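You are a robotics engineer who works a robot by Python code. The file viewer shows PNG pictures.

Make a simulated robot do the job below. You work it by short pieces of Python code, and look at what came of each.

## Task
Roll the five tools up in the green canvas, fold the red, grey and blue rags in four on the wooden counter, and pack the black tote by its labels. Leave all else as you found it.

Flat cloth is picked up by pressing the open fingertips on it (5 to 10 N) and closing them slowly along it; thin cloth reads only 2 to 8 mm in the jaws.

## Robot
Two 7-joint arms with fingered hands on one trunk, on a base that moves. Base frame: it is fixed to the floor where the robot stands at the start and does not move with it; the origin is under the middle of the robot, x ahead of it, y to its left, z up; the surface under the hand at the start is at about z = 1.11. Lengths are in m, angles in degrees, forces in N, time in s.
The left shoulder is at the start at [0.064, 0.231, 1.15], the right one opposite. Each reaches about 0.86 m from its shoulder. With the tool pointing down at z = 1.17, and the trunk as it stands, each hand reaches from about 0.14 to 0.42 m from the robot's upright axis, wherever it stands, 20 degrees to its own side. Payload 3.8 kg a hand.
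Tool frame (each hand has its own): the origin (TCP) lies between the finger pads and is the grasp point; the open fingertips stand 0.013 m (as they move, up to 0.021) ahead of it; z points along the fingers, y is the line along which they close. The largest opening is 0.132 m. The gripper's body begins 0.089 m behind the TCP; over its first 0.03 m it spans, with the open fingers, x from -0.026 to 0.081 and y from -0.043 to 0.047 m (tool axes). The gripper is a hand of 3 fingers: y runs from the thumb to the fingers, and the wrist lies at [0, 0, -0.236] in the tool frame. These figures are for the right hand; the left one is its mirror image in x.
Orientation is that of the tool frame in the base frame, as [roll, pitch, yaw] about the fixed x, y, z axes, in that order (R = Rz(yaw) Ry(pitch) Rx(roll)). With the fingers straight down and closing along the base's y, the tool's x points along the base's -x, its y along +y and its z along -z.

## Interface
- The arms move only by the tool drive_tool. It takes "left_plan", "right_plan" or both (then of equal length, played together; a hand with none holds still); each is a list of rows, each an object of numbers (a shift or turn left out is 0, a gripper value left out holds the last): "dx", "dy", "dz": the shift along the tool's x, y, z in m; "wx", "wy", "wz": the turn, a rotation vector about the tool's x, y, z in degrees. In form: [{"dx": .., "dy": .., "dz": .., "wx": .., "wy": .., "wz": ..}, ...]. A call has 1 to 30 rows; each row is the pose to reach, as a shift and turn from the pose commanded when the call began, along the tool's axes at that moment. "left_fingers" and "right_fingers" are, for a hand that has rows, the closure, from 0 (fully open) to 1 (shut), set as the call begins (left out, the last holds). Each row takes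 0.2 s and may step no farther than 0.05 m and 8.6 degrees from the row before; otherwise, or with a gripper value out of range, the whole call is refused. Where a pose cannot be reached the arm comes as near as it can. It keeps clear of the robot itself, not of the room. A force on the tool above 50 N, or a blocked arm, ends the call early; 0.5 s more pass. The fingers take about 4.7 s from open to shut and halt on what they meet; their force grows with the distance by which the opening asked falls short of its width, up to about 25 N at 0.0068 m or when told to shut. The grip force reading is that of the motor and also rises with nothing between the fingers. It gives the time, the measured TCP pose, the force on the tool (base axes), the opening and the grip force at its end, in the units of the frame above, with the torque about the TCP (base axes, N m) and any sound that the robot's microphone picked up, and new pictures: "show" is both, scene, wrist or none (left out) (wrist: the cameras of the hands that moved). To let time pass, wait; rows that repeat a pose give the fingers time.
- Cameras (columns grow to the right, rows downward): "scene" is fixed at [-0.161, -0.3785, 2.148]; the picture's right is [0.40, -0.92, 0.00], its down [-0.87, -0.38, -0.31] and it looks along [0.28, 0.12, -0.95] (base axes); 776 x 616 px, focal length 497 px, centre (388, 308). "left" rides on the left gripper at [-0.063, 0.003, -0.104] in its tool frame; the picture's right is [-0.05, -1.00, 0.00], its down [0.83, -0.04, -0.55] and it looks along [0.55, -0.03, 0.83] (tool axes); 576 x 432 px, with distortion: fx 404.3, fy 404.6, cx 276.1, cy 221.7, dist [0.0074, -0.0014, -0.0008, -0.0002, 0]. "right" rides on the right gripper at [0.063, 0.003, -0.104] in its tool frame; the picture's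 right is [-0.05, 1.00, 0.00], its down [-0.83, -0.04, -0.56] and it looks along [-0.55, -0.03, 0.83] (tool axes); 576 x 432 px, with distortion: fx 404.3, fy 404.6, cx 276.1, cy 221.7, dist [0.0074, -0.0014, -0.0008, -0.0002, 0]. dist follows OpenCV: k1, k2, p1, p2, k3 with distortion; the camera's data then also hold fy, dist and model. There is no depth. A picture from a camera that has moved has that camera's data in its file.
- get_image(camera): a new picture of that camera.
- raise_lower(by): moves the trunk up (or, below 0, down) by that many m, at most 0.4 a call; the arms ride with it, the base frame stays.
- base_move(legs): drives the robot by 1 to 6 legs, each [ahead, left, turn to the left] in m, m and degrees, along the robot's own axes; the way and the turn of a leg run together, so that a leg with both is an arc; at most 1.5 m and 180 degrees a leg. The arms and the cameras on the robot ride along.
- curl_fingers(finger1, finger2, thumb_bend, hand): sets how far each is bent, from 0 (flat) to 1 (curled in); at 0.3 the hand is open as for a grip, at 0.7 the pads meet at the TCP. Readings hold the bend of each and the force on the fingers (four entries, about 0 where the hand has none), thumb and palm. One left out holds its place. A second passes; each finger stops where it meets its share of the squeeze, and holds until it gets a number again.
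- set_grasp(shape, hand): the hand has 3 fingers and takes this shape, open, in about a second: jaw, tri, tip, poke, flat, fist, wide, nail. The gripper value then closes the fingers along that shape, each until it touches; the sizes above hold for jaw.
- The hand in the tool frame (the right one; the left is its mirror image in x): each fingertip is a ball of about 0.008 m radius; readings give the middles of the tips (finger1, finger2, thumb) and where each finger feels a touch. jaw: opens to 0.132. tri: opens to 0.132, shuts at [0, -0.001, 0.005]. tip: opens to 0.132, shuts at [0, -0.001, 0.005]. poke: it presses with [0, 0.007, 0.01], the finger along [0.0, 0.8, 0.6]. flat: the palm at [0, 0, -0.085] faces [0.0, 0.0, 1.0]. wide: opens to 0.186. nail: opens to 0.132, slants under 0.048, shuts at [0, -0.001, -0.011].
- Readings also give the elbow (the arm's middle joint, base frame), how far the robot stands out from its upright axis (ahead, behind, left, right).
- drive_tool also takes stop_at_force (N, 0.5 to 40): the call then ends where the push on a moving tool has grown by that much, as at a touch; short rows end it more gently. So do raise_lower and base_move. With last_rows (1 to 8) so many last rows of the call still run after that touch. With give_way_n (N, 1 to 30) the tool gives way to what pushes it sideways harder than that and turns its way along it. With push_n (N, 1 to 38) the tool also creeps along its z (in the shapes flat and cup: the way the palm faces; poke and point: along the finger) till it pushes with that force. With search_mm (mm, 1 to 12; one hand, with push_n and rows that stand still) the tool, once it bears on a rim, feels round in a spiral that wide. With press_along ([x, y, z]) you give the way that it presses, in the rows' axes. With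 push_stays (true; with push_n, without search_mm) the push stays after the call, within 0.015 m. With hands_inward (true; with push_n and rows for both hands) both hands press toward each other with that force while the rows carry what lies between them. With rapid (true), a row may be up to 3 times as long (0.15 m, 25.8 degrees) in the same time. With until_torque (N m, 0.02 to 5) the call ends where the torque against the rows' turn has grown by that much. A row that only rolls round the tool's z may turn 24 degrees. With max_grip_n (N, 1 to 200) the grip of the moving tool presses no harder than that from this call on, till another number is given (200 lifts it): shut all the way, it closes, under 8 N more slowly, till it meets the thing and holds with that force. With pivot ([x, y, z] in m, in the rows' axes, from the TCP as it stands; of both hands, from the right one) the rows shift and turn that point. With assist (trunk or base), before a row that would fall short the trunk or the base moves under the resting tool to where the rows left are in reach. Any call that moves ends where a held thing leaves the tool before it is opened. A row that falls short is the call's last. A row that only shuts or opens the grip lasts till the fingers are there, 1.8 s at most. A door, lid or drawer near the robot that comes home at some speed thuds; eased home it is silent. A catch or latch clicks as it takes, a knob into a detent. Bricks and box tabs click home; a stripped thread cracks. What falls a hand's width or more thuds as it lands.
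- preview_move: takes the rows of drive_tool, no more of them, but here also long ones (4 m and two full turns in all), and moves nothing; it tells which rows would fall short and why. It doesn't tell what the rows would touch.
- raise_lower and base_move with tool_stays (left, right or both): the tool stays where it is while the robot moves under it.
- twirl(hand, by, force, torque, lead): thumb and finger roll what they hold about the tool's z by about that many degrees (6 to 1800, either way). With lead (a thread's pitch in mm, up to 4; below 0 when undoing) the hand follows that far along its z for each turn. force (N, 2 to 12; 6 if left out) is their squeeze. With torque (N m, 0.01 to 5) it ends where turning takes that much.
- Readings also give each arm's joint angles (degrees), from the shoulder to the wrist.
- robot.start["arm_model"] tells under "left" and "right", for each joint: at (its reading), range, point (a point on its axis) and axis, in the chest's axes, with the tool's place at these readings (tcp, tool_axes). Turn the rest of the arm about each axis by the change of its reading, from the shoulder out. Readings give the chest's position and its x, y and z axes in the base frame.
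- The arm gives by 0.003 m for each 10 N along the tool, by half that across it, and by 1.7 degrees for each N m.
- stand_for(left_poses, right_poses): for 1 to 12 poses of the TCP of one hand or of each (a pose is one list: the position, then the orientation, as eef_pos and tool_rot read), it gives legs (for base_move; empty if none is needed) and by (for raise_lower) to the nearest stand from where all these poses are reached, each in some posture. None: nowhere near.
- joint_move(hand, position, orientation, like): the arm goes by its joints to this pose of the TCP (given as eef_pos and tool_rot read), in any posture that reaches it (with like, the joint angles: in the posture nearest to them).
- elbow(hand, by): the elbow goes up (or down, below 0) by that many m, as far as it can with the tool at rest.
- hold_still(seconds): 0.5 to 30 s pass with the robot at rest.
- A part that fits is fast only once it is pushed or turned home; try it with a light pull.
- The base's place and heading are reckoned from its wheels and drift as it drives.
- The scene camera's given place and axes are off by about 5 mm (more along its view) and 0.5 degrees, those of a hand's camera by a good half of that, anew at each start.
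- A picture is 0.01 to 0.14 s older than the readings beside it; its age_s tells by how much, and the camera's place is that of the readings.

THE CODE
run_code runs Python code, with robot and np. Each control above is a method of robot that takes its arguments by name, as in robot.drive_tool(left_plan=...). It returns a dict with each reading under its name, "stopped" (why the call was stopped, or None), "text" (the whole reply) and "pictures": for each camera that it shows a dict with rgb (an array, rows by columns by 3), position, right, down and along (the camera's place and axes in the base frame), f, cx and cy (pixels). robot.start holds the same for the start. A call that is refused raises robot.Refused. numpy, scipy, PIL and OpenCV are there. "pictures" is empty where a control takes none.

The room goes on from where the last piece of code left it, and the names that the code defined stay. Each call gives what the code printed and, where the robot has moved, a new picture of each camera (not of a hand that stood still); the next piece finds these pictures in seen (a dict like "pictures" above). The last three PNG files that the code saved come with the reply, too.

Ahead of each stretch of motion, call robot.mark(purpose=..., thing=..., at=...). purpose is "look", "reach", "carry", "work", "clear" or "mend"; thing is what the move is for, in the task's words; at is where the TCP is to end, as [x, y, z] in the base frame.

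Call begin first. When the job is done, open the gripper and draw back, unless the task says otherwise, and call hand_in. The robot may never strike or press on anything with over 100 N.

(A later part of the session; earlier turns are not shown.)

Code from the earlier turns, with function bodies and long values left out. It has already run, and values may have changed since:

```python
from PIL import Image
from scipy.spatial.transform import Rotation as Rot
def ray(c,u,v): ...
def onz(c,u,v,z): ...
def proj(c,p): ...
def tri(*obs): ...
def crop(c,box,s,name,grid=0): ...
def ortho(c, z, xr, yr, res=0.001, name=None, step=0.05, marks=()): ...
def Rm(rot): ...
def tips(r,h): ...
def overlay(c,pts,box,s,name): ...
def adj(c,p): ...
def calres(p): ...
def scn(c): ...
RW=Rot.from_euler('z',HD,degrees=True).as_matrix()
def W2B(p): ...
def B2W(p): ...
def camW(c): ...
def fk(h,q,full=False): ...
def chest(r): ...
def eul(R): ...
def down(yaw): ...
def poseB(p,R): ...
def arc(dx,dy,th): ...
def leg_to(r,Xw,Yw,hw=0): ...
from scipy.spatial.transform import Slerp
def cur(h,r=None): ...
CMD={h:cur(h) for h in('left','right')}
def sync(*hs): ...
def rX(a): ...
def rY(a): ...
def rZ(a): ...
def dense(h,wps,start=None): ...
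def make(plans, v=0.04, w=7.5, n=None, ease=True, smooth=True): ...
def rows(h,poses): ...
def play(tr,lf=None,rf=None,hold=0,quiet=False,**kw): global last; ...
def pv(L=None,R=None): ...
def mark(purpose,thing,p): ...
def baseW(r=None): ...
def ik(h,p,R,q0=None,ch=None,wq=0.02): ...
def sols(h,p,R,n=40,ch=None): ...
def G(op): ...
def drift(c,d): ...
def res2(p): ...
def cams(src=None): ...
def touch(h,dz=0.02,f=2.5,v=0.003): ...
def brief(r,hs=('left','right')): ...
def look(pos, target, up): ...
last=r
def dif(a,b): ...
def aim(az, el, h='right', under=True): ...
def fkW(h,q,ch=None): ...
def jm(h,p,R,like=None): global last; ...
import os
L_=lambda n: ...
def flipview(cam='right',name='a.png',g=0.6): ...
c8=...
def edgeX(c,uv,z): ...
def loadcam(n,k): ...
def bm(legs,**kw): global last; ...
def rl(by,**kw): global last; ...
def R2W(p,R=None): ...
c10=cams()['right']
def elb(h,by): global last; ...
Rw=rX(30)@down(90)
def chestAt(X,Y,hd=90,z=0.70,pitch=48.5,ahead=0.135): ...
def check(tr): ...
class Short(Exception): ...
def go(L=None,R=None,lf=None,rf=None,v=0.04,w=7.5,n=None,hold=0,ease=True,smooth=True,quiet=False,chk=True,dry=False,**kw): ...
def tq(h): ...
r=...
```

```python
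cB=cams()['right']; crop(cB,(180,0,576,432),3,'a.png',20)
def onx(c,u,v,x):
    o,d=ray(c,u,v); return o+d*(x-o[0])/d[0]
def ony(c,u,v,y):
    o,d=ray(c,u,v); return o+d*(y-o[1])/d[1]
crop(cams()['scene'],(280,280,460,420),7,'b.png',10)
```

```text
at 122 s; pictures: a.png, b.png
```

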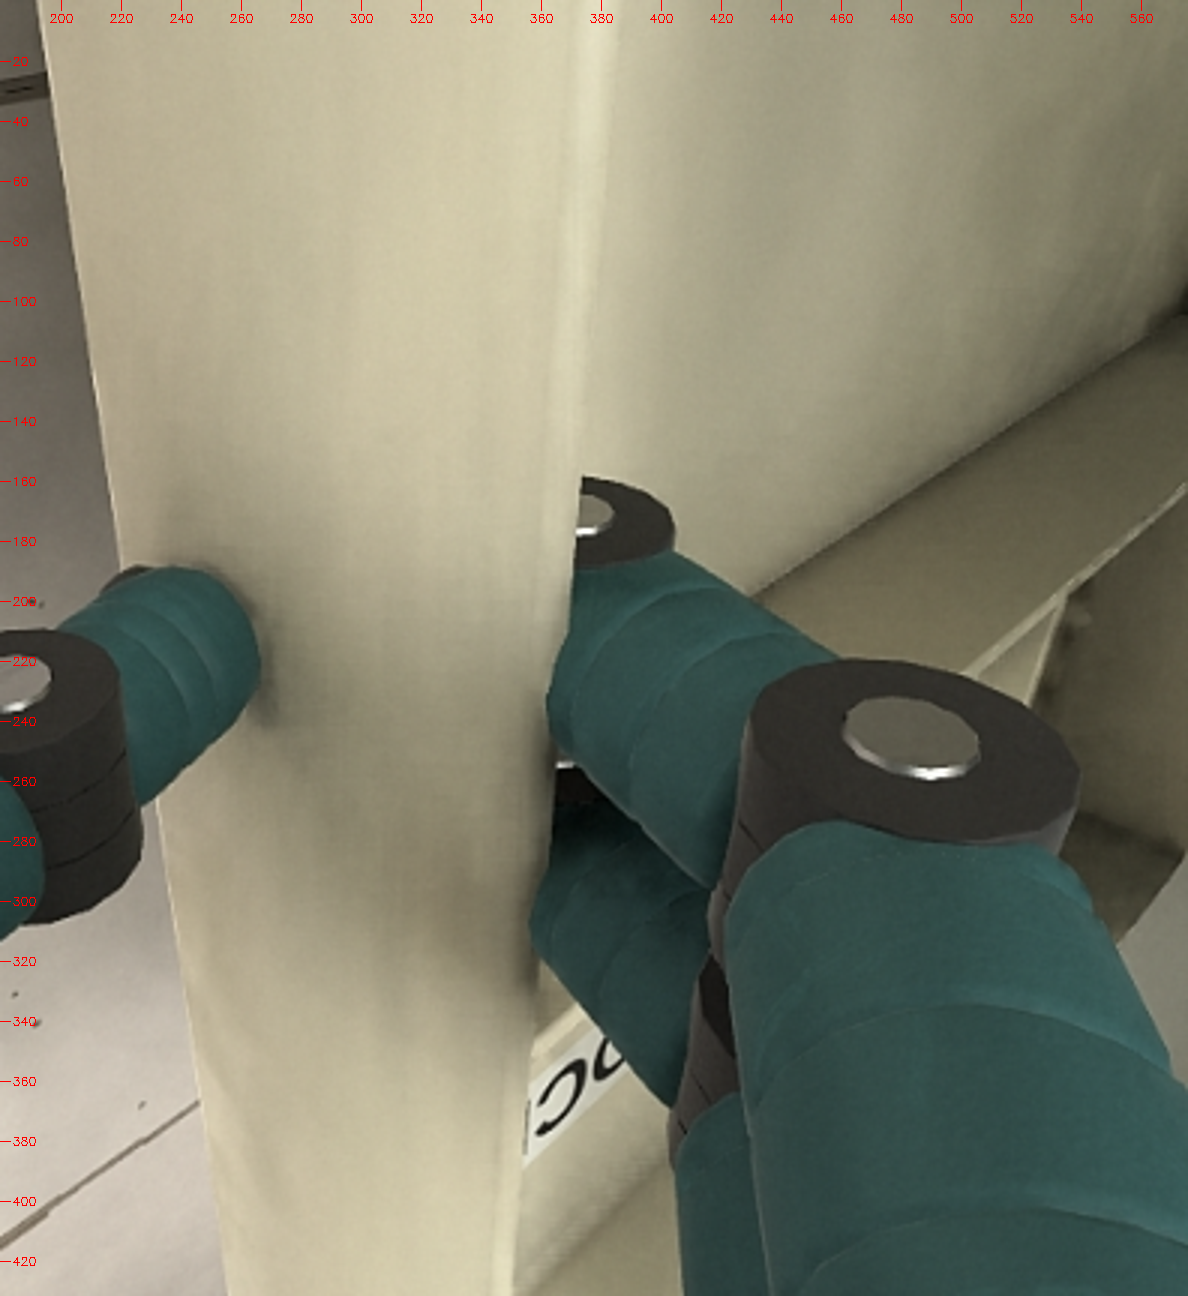

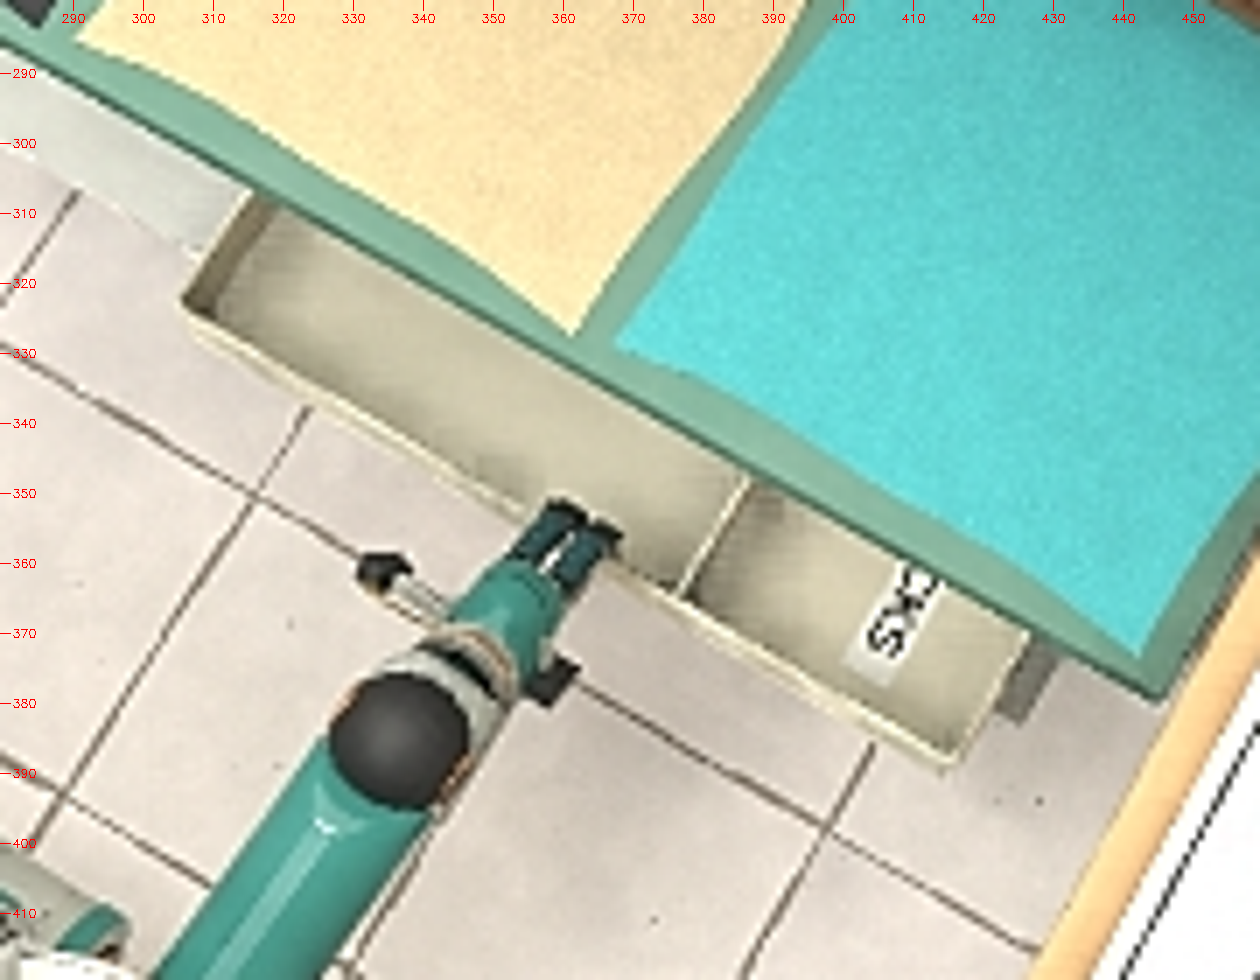

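```python
a,b=onx(cB,360,348,-0.257),onx(cB,574,163,-0.257); print(a,b,np.degrees(np.arctan2(b[2]-a[2],b[1]-a[1])))
a,b=onx(cB,430,198,-0.259),onx(cB,574,104,-0.259); print(a,b,np.degrees(np.arctan2(b[2]-a[2],b[1]-a[1])))
Rc_=rX(42)@down(90)
for p in [(-0.25,0.15,0.224),(-0.12,0.0,0.224),(-0.1,-0.04,0.21),(-0.1,-0.04,0.025),(-0.1,0.1,0.025)]:
    q,e,pts=ik('right',p,Rc_); print(p,np.round(q),round(e,1),pts[3].round(2))
```

```text
[-0.257   0.3035  0.2422] [-0.257   0.5306  0.2378] -1.1140784153411674
[-0.259   0.4195  0.1981] [-0.259   0.6524  0.1944] -0.9182714988229039
(-0.25, 0.15, 0.224) [  3.   2.  13. 128.  16. -42.  -9.] 0.0 [-0.29 -0.3   0.46]
(-0.12, 0.0, 0.224) [ -8.  -6.  42. 118.  72. -46. -63.] 0.0 [-0.32 -0.35  0.51]
(-0.1, -0.04, 0.21) [ -4. -11.  54. 111.  79. -55. -76.] 0.0 [-0.34 -0.34  0.5 ]
(-0.1, -0.04, 0.025) [  22.   -4.   70.   64.   82.  -55. -113.] 0.1 [-0.31 -0.22  0.41]
(-0.1, 0.1, 0.025) [ 27.   2.  54.  68.  74. -41. -93.] 0.1 [-0.29 -0.18  0.4 ]
at 122 s; pictures: none, as the robot has not moved
```

```python
Rc_=rX(43)@down(90)
mark('mend','tray, to fetch the yellow tool',[-0.10,-0.03,0.06])
r=go(R=[((-0.29,0.21,0.236),Rc_),((-0.19,0.12,0.238),Rc_),((-0.115,0.03,0.238),Rc_),((-0.10,-0.075,0.235),Rc_)],v=0.022); print(tq('right'),B2W(r['right_elbow']).round(2))
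```

```text
t=128.0 
  R p=[-0.1003 -0.0746  0.2324] z=[-0.    0.68 -0.73] y=[-0.    0.73  0.68] F=[ 0.6 -0.2 -9.7] open=0.0045 grip=25.4 ff=[20.2, 20.2, 0.0, 0.1, 43.1] q=[-34, 42, 0, 110, 53, 19, -12]
[-1.4  -0.01  0.05] [-0.1  -0.34  0.68]
at 128 s; pictures: scene, right
```

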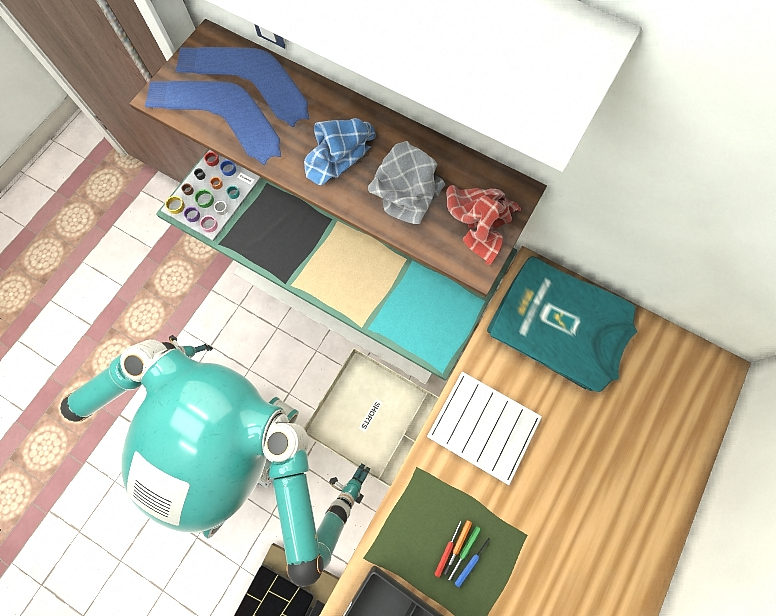

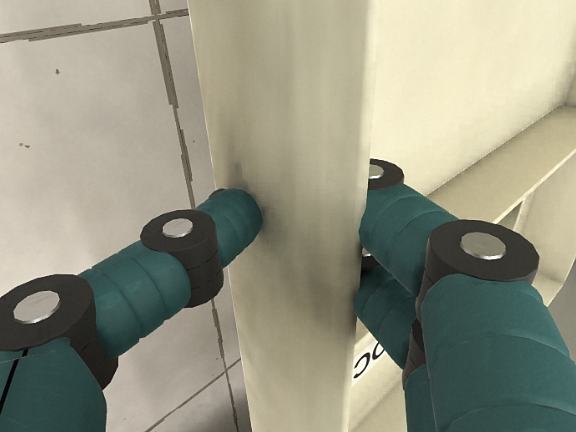

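```python
r=go(R=[((-0.10,-0.075,0.12),Rc_),((-0.10,-0.05,0.07),Rc_),((-0.10,0.02,0.055),Rc_)],v=0.02); print(tq('right'),B2W(r['right_elbow']).round(2),r['stands out'],B2W(r['left_elbow']).round(2))
```

```text
t=132.0 
  R p=[-0.1004  0.0203  0.0534] z=[-0.    0.68 -0.73] y=[0.   0.73 0.68] F=[ 0.5 -0.2 -8.3] open=0.0035 grip=25.4 ff=[16.9, 16.7, 0.0, 0.0, 32.7] q=[3, 39, -14, 74, 50, 19, -7]
[-1.06 -0.25  0.01] [-0.11 -0.24  0.51] [0.3, 0.3, 0.49, 0.52] [-0.96 -0.35  0.57]
at 132 s; pictures: scene, right
```

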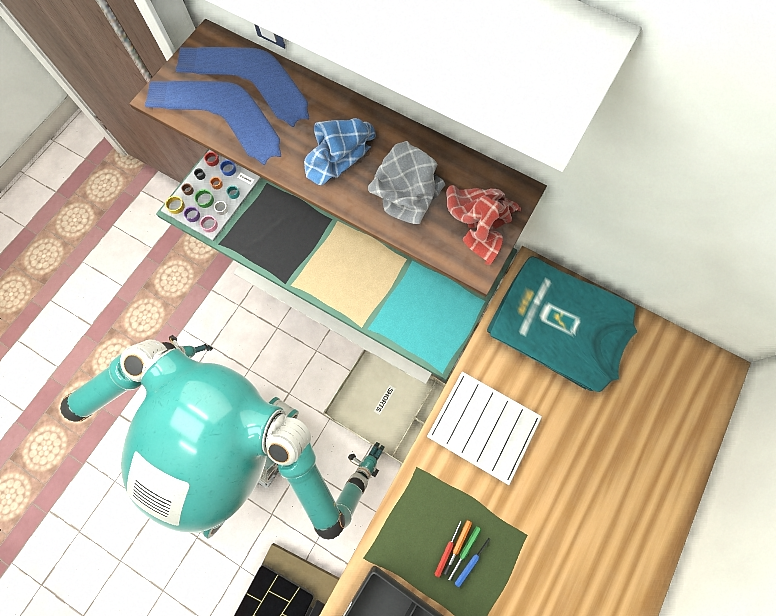

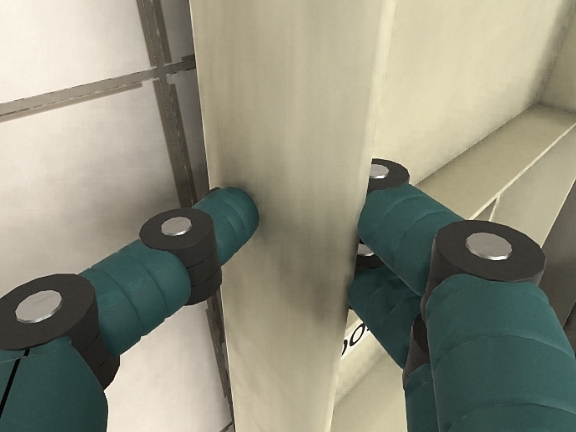

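```python
mark('mend','tray, to fetch the yellow tool',[0.10,0.04,0.03])
r=bm([leg_to(last,-0.36,-0.23,90)]); print(tq('right'))
```

```text
t=134.3 
  L p=[-0.6919 -0.0077  0.2394] z=[-0.01  0.17 -0.99] y=[-0.5  -0.85 -0.14] F=[ 0.  -0.1  0.1] open=0.0993 grip=0.2 ff=[0.0, 0.0, 0.1, 0.1, 0.0] q=[-14, 32, 3, 142, -163, 68, -8]
  R p=[0.0937 0.0238 0.0529] z=[ 0.02  0.68 -0.73] y=[0.03 0.73 0.68] F=[ 0.1 -0.2 -8.9] open=0.0032 grip=25.3 ff=[16.9, 16.5, 0.0, 0.1, 32.7] q=[3, 40, -14, 74, 50, 19, -7]
base (array([-0.3647, -0.2258]), np.float64(90.16927540719963)) elbows [-0.78 -0.32  0.56] [ 0.08 -0.24  0.51] [0.3, 0.3, 0.49, 0.52]
[-0.96 -0.28  0.07]
at 134 s; pictures: scene, right, left
```

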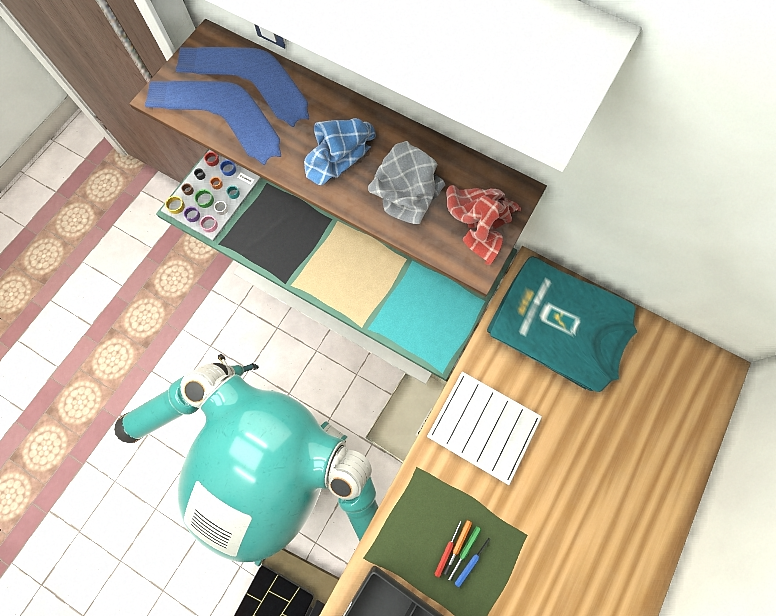

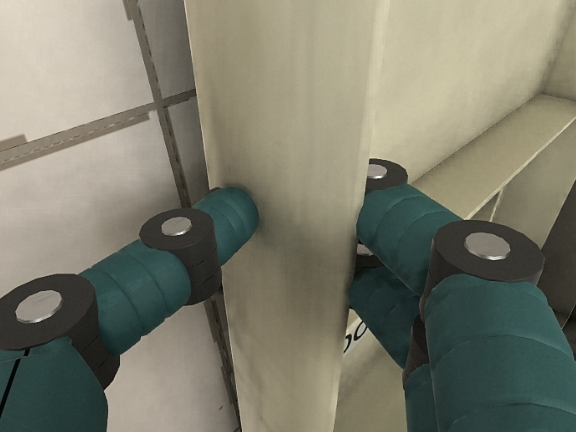

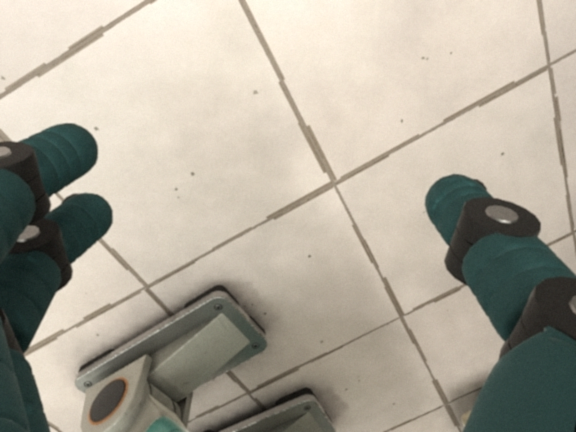

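```python
r=go(R=[((0.094,0.035,0.042),rX(33)@down(90)),((0.094,0.04,0.028),rX(28)@down(90))],v=0.006,w=3,hold=1); print(tq('right'))
```

```text
t=137.1 
  R p=[0.0942 0.0396 0.0286] z=[-0.    0.48 -0.88] y=[0.   0.88 0.48] F=[ 0.5  0.4 -2.2] open=0.0020 grip=25.4 ff=[10.6, 9.5, 0.0, 0.0, 19.8] q=[6, 37, -5, 78, 49, -7, -11]
[ 0.   -0.01 -0.01]
at 137 s; pictures: scene, right
```

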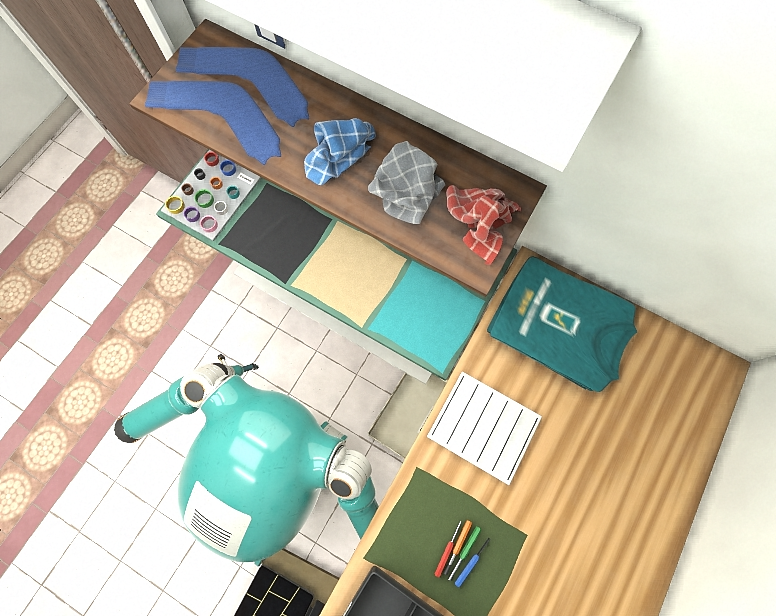

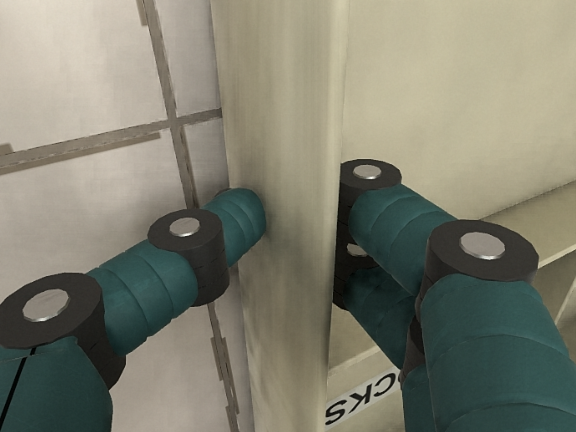

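```python
fs=sorted(f[:3] for f in os.listdir('pics') if f.endswith('scene.png')); print(fs[-6:])
Sc=cams()['scene']
print(onz(Sc,306,430,0.27),onz(Sc,354,349,0.27), onz(Sc,369,437,0.061))
Re=rY(-27)@down(0)
r=go(R=[None],rf=G(0.03),n=1,quiet=True)
r=go(R=[((0.094,0.028,0.085),rX(28)@down(90)),((0.0,0.10,0.13),rY(-15)@rX(12)@down(45)),((-0.185,0.215,0.115),Re)],rf=G(0.04)); print(B2W(r['right_elbow']).round(2))
```

```text
['119', '122', '125', '126', '127', '130']
[-0.3531 -0.0668  0.27  ] [-0.3567  0.2813  0.27  ] [-0.1507  0.0326  0.061 ]
t=143.0 
  R p=[-0.1855  0.2143  0.1144] z=[ 0.46 -0.   -0.89] y=[0.89 0.   0.46] F=[-0.1 -0.7 -0.5] open=0.0410 grip=0.1 ff=[0.0, 0.0, 0.0, 0.0, 0.0] q=[49, 1, -12, 83, -29, -97, 116]
[-0.16 -0.05  0.38]
at 143 s; pictures: scene, right
```

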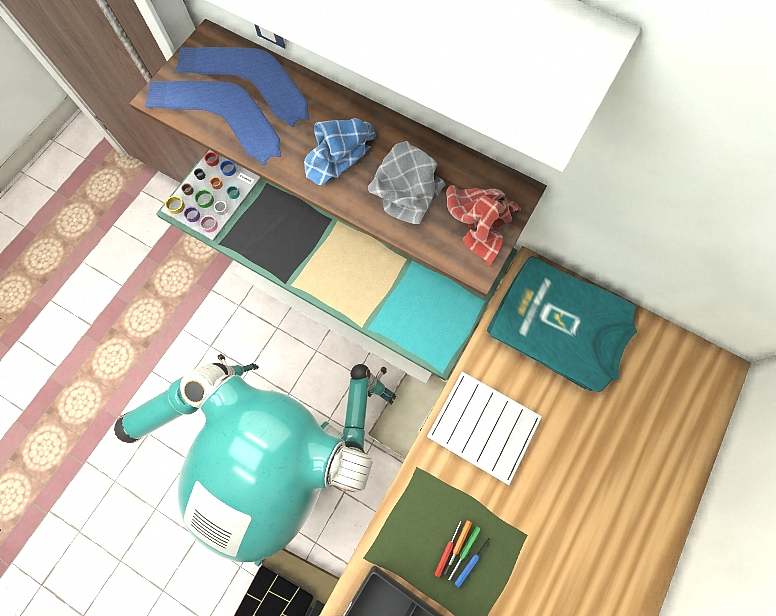

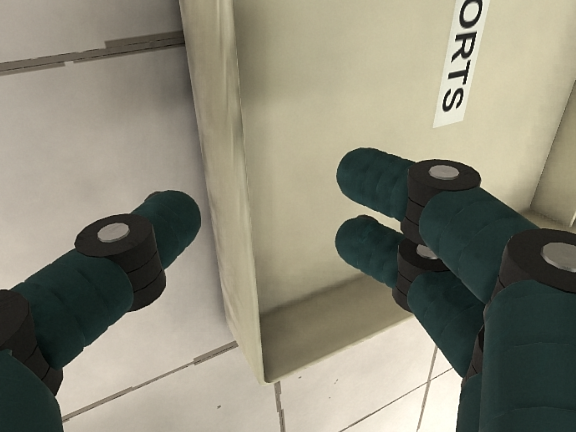

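```python
cB=cams()['right']; crop(cB,(150,0,576,432),3,'a.png',20)
for z in (0.061,0.066): print(z,[onz(cB,*uv,z).round(4) for uv in [(229,2),(247,200),(264,375),(268,382),(340,352),(415,316)]])
print('base',[onz(cB,*uv,0.0).round(4) for uv in [(180,5),(224,310)]],'label',onz(cB,448,124,0.004),onz(cB,470,20,0.004))
```

```text
0.061 [array([-0.1735,  0.2631,  0.061 ]), array([-0.1746,  0.1846,  0.061 ]), array([-0.1757,  0.0574,  0.061 ]), array([-0.1735,  0.0486,  0.061 ]), array([-0.1179,  0.0433,  0.061 ]), array([-0.0498,  0.0425,  0.061 ])]
0.066 [array([-0.1754,  0.2636,  0.066 ]), array([-0.1765,  0.1877,  0.066 ]), array([-0.1775,  0.0649,  0.066 ]), array([-0.1754,  0.0564,  0.066 ]), array([-0.1217,  0.0512,  0.066 ]), array([-0.0559,  0.0504,  0.066 ])]
base [array([-0.1742,  0.2581,  0.    ]), array([-0.1785,  0.061 ,  0.    ])] label [0.0137 0.1618 0.004 ] [0.0153 0.232  0.004 ]
at 143 s; pictures: a.png
```

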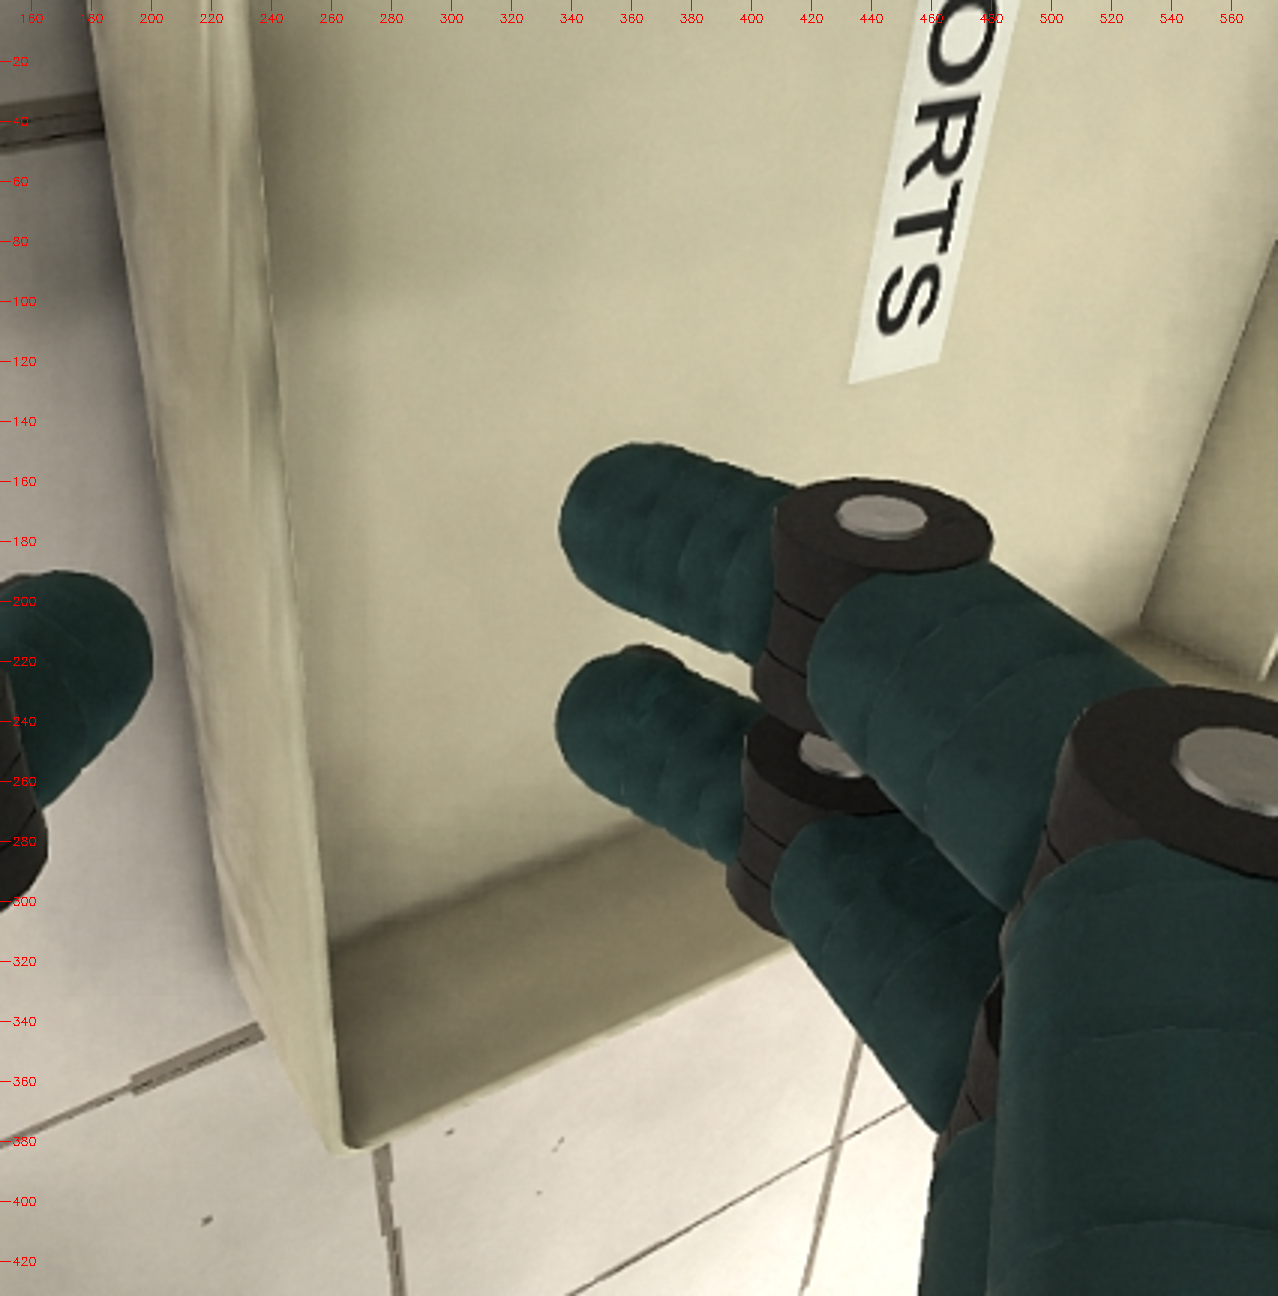

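```python
r=go(R=[((-0.177,0.220,0.075),Re),((-0.1765,0.220,0.045),Re)],rf=G(0.02),v=0.02,quiet=True)
r=go(R=[((-0.1755,0.220,0.020),Re)],rf=G(0.013),v=0.005,ease=False,stop_at_force=3)
```

```text
t=145.7 STOPPED: stopped in row 4 (right hand): the force on the tool changed by as much as was asked; the commanded pose now l 
  R p=[-0.1752  0.2198  0.036 ] z=[ 0.45 -0.   -0.89] y=[0.89 0.01 0.45] F=[-0.4 -0.8 -0.5] open=0.0130 grip=0.0 ff=[0.1, 0.1, 0.0, 0.0, 0.0] q=[54, 1, -9, 62, -28, -81, 122]
at 146 s; pictures: scene, right
```

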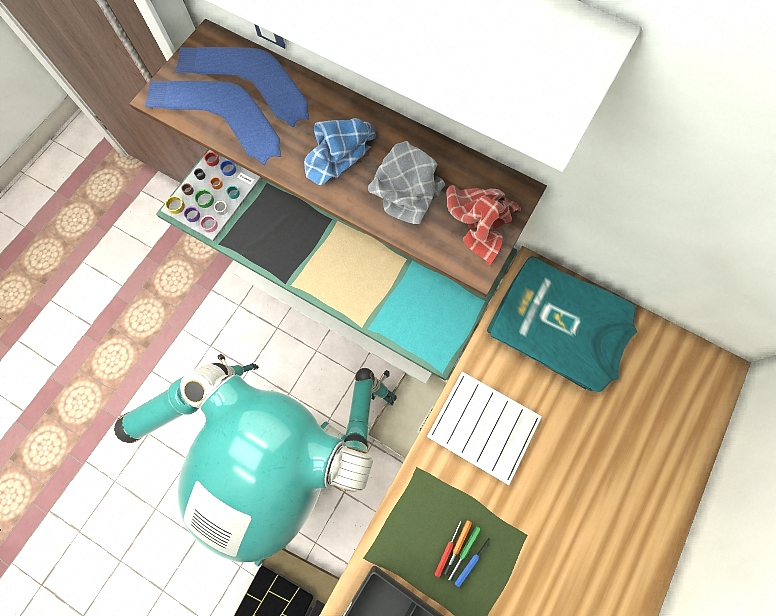

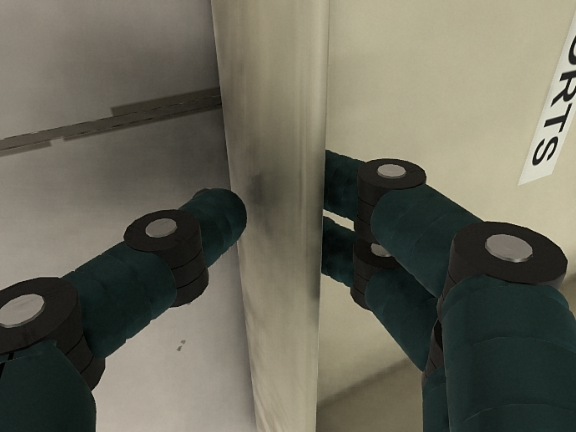

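```python
r=go(R=[((-0.172,0.220,0.033),Re),((-0.172,0.220,0.0185),Re)],v=0.005,ease=False,stop_at_force=3,smooth=False)
if cur('right')[0][2]<0.023:
    r=go(R=[None],rf=1.0,n=1,hold=3); print(tq('right'))
```

```text
t=147.0 
  R p=[-0.1729  0.2196  0.018 ] z=[ 0.45 -0.   -0.89] y=[0.89 0.01 0.45] F=[ 0.1 -1.  -0.7] open=0.0130 grip=0.0 ff=[0.0, 0.0, 0.0, 0.0, 0.0] q=[56, 1, -9, 56, -28, -77, 124]
t=149.4 
  R p=[-0.1727  0.2199  0.0176] z=[ 0.45 -0.   -0.89] y=[ 0.89 -0.    0.45] F=[-0.2 -0.5 -1.9] open=0.0005 grip=25.2 ff=[11.6, 11.2, 0.0, 0.0, 23.1] q=[56, 1, -9, 55, -28, -77, 124]
[0.06 0.05 0.02]
at 149 s; pictures: scene, right
```

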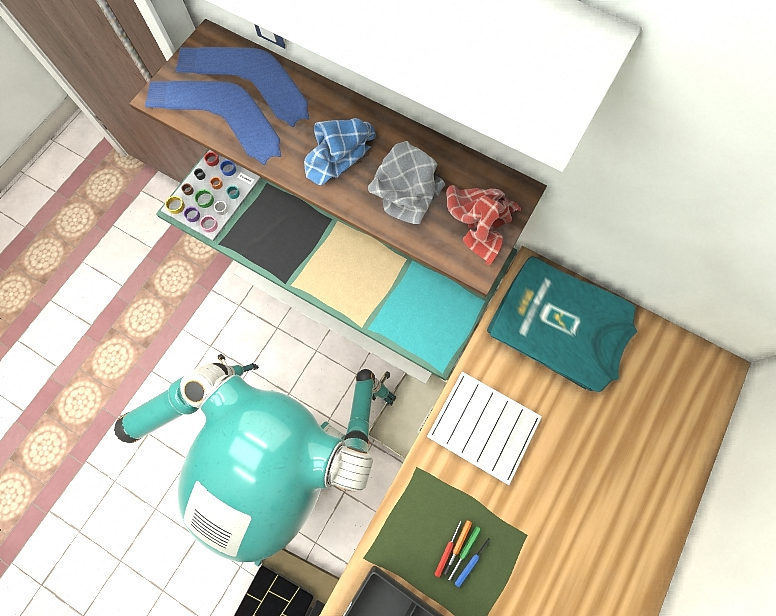

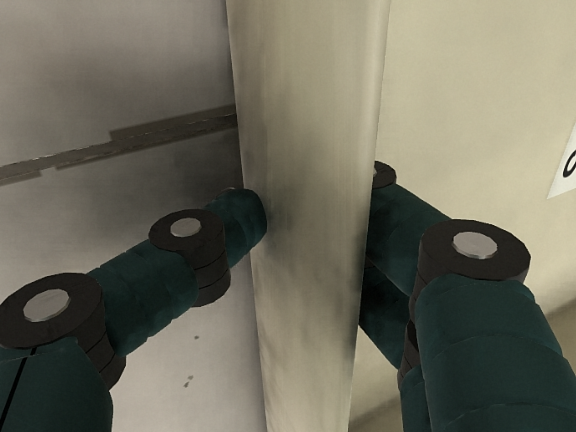

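```python
mark('mend','yellow tool',[-0.06,0.22,0.03])
r=go(R=[((-0.165,0.22,0.03),Re),((-0.06,0.215,0.03),Re)],v=0.02); print(tq('right'),B2W(r['right_elbow']).round(2))
r=bm([[0.115,0,0]],tool_stays='right'); print(tq('right'))
RLk=aim(7,-15,'left'); cam_t=np.array([-0.50,0.255,0.35]); pLk=cam_t-RLk@np.array([-0.063,0.003,-0.104]); print(pLk)
q,e,pts=ik('left',pLk,RLk); print(np.round(q),e,pts[3].round(2),pts[5].round(2))
for m,q,e in sols('left',pLk,RLk,25)[:5]: print('  ',round(m),np.round(q).astype(int),np.round(e,2))
```

```text
t=152.1 
  R p=[-0.06    0.2151  0.0303] z=[ 0.45 -0.   -0.89] y=[ 0.89 -0.    0.45] F=[-0.6 -1.  -5.2] open=0.0005 grip=25.4 ff=[12.1, 12.3, 0.1, 0.0, 24.8] q=[48, 11, -4, 69, -21, -77, 113]
[0.13 0.09 0.08] [-0.1  -0.04  0.38]
t=154.8 
  L p=[-0.6903  0.105   0.2392] z=[-0.01  0.17 -0.99] y=[-0.5  -0.85 -0.14] F=[0.2 0.2 0. ] open=0.0993 grip=0.1 ff=[0.0, 0.0, 0.0, 0.0, 0.0] q=[-14, 32, 3, 142, -163, 68, -8]
  R p=[-0.0587  0.2111  0.03  ] z=[ 0.45 -0.01 -0.89] y=[ 0.89 -0.01  0.45] F=[-0.8 -0.7 -4.7] open=0.0005 grip=25.3 ff=[12.1, 12.6, 0.1, 0.0, 25.1] q=[30, 9, -8, 85, -25, -76, 116]
base (array([-0.3613, -0.1151]), np.float64(90.06927540719963)) elbows [-0.78 -0.2   0.56] [-0.09 -0.04  0.39] [0.42, 0.3, 0.49, 0.34]
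[0.11 0.06 0.07]
[-0.3851  0.2721  0.3139]
[  33.    2.   -4.  131. -145.   99.   30.] 0.015330542053987794 [-0.59 -0.02  0.39] [-0.54  0.25  0.49]
   13 [  35   13  -10  131   40  -91 -140] [-0.65 -0.    0.39]
   12 [  37   23  -15  132 -136   84   47] [-0.7   0.02  0.39]
   12 [  47   47  -33  132   48  -64 -112] [-0.8   0.1   0.45]
   11 [ 116   64 -118  133    3  -28  -31] [-0.78  0.32  0.66]
   11 [ 73  66 -66 133  41 -42 -85] [-0.83  0.21  0.54]
at 155 s; pictures: scene, right, left
```

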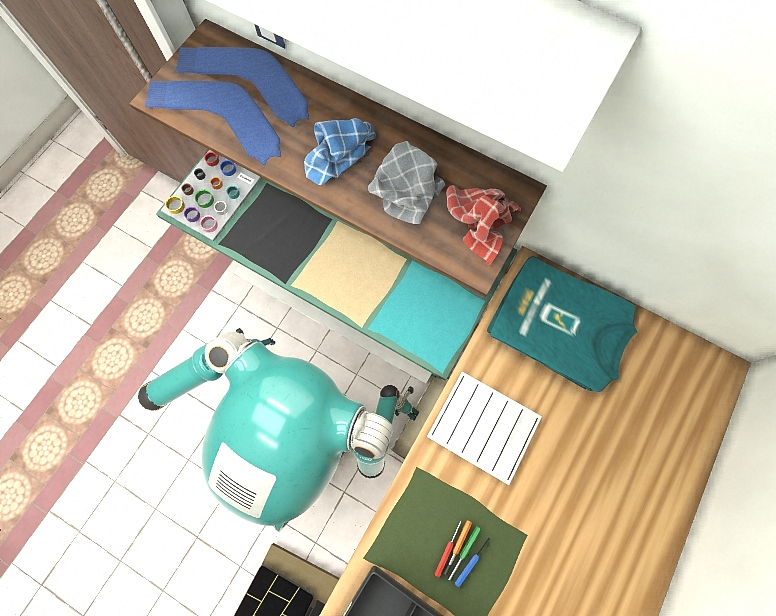

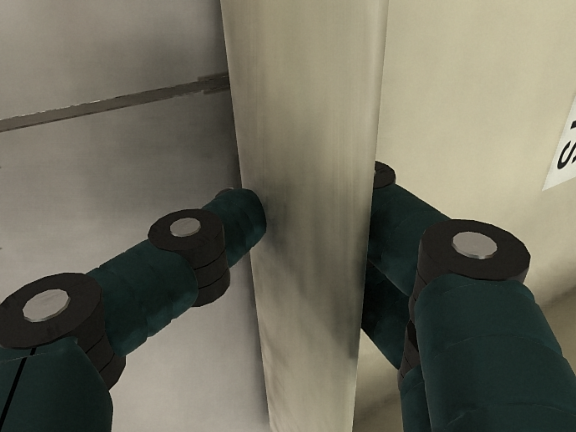

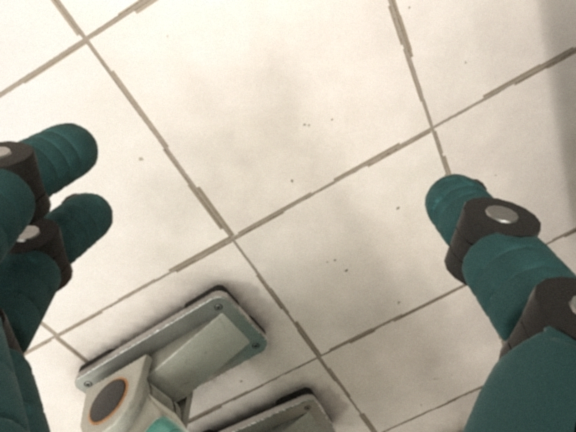

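```python
cam_t=np.array([-0.55,0.255,0.29]); pLk=cam_t-RLk@np.array([-0.063,0.003,-0.104])
mark('mend','yellow tool',pLk)
Rmid=Slerp([0,1],Rot.from_matrix([CMD['left'][1],RLk]))(0.45).as_matrix()
r=go(L=[((-0.62,0.22,0.235),Rmid),(pLk,RLk)],lf=G(0.09)); print(B2W(r['left_elbow']).round(2))
cL=flipview('left','a.png',0.6)
```

```text
t=157.2 
  L p=[-0.4345  0.272   0.2547] z=[ 0.66  0.08 -0.75] y=[ 0.12 -0.99 -0.  ] F=[-0.4 -0.2  0.1] open=0.0892 grip=0.1 ff=[0.0, 0.0, 0.0, 0.1, 0.0] q=[29, 13, -2, 123, -135, 86, 25]
[-0.66 -0.04  0.39]
at 157 s; pictures: scene, left, a.png
```

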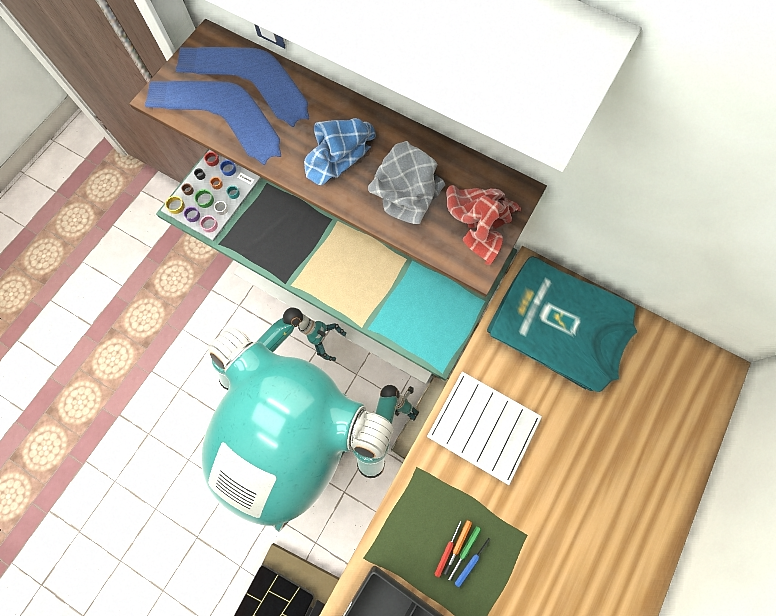

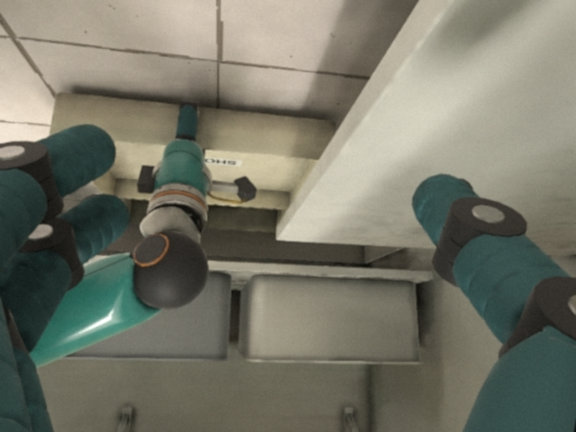

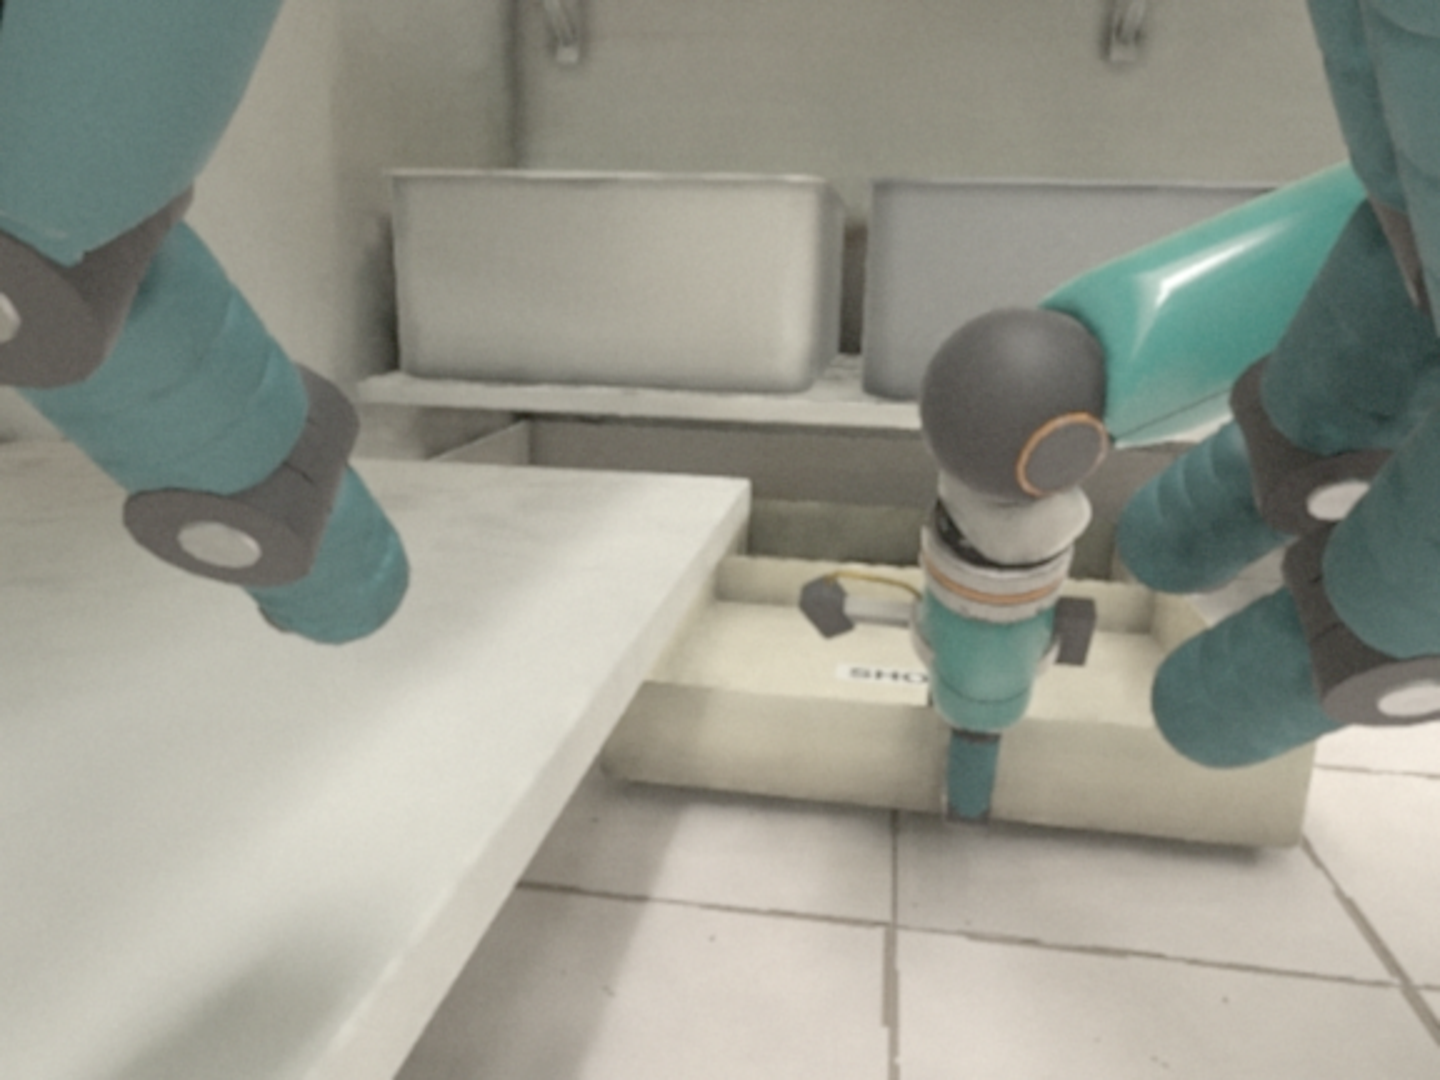

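```python
print('joint',onz(cL,218,5,0),onz(cL,218.3,100,0),'cross',onz(cL,10,37,0),onz(cL,365,77,0))
print('c8 joints',[onz(c8,*uv,0).round(3) for uv in [(431,216.5),(455,201.5),(511,128),(372,215),(400,197),(423,119),(311,211),(316,102),(176,202),(189,84)]])
print('c8 cross line',[onz(c8,*uv,0).round(3) for uv in [(380,194.7),(450,200)]],'skirt',[onz(c8,*uv,0).round(3) for uv in [(380,216.8),(420,219.2),(450,221.5)]])
print('tool',[onz(c8,*uv,0.0065).round(3) for uv in [(430,216.3),(420,215.2),(410,214.8),(397,213.3)]])
print('c10 skirt',[onz(c10,*uv,0).round(3) for uv in [(400,227.5),(440,230.7),(470,233)]],'tool',[onz(c10,*uv,0.0065).round(3) for uv in [(451,229.5),(434,227.8)]])
print('bin shelf edge now',[onz(cL,*uv,0.184).round(3) for uv in [(210,260),(420,271)]],'side shelf corner',onz(cL,276,240,0.191))
```

```text
joint [-0.2267  0.2423  0.    ] [-0.0612  0.2465  0.    ] cross [-0.1373  0.0243  0.    ] [-0.1493  0.417   0.    ]
c8 joints [array([0.694, 0.489, 0.   ]), array([0.528, 0.463, 0.   ]), array([0.081, 0.254, 0.   ]), array([0.708, 0.258, 0.   ]), array([0.517, 0.254, 0.   ]), array([0.085, 0.045, 0.   ]), array([0.696, 0.024, 0.   ]), array([ 0.071, -0.186,  0.   ]), array([ 0.671, -0.419,  0.   ]), array([ 0.063, -0.411,  0.   ])]
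c8 cross line [array([0.508, 0.181, 0.   ]), array([0.518, 0.435, 0.   ])] skirt [array([0.725, 0.299, 0.   ]), array([0.732, 0.468, 0.   ]), array([0.744, 0.607, 0.   ])]
tool [array([0.673, 0.469, 0.007]), array([0.666, 0.423, 0.007]), array([0.667, 0.383, 0.007]), array([0.657, 0.326, 0.007])]
c10 skirt [array([0.719, 0.27 , 0.   ]), array([0.741, 0.472, 0.   ]), array([0.756, 0.635, 0.   ])] tool [array([0.694, 0.489, 0.007]), array([0.681, 0.399, 0.007])]
bin shelf edge now [array([0.134, 0.25 , 0.184]), array([0.122, 0.621, 0.184])] side shelf corner [-0.0892  0.3261  0.191 ]
at 157 s; pictures: none, as the robot has not moved
```

```python
cL0=cL
r=go(R=[((0.0,0.25,0.032),Re),((0.04,0.272,0.034),Re)],v=0.015,quiet=True); print(tq('right'),B2W(r['right_elbow']).round(2))
cL1=camW(robot.get_image(camera='left')['pictures']['left']); cR1=camW(robot.get_image(camera='right')['pictures']['right'])
def Rt(t): return rY(-t)@down(0)
r=go(R=[((0.04,0.272,0.036),Rt(42))],w=3,hold=1); print(tq('right'),r['right_fingertips'])
cL2=camW(robot.get_image(camera='left')['pictures']['left']); cR2=camW(robot.get_image(camera='right')['pictures']['right'])
def pairimg(cs,box,s,name,g=0.6):
    ims=[]
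    for c in cs:
        c=dict(c); c['rgb']=(np.clip((c['rgb']/255.)**g,0,1)*255).astype(np.uint8); crop(c,box,s,'tmp.png',20); ims.append(np.array(Image.open('tmp.png')))
    os.remove('tmp.png'); Image.fromarray(np.vstack(ims)).save(name)
pairimg([cL1,cL2],(100,110,360,270),4,'a.png')
```

```text
[ 0.08  0.12 -0.1 ] [-0.04  0.01  0.39]
t=161.1 
  R p=[0.0392 0.2727 0.0346] z=[ 0.63  0.   -0.78] y=[0.78 0.   0.63] F=[ 0.3 -0.5 -9. ] open=0.0040 grip=25.2 ff=[22.4, 24.5, 0.1, 0.0, 49.9] q=[40, 16, -4, 72, -29, -75, 116]
[-0.04  2.02  0.27] [[0.0117, 0.0058, 0.0041], [-0.0126, 0.0072, 0.0054], [0.0, -0.0115, 0.0025]]
at 161 s; pictures: scene, right, a.png
```

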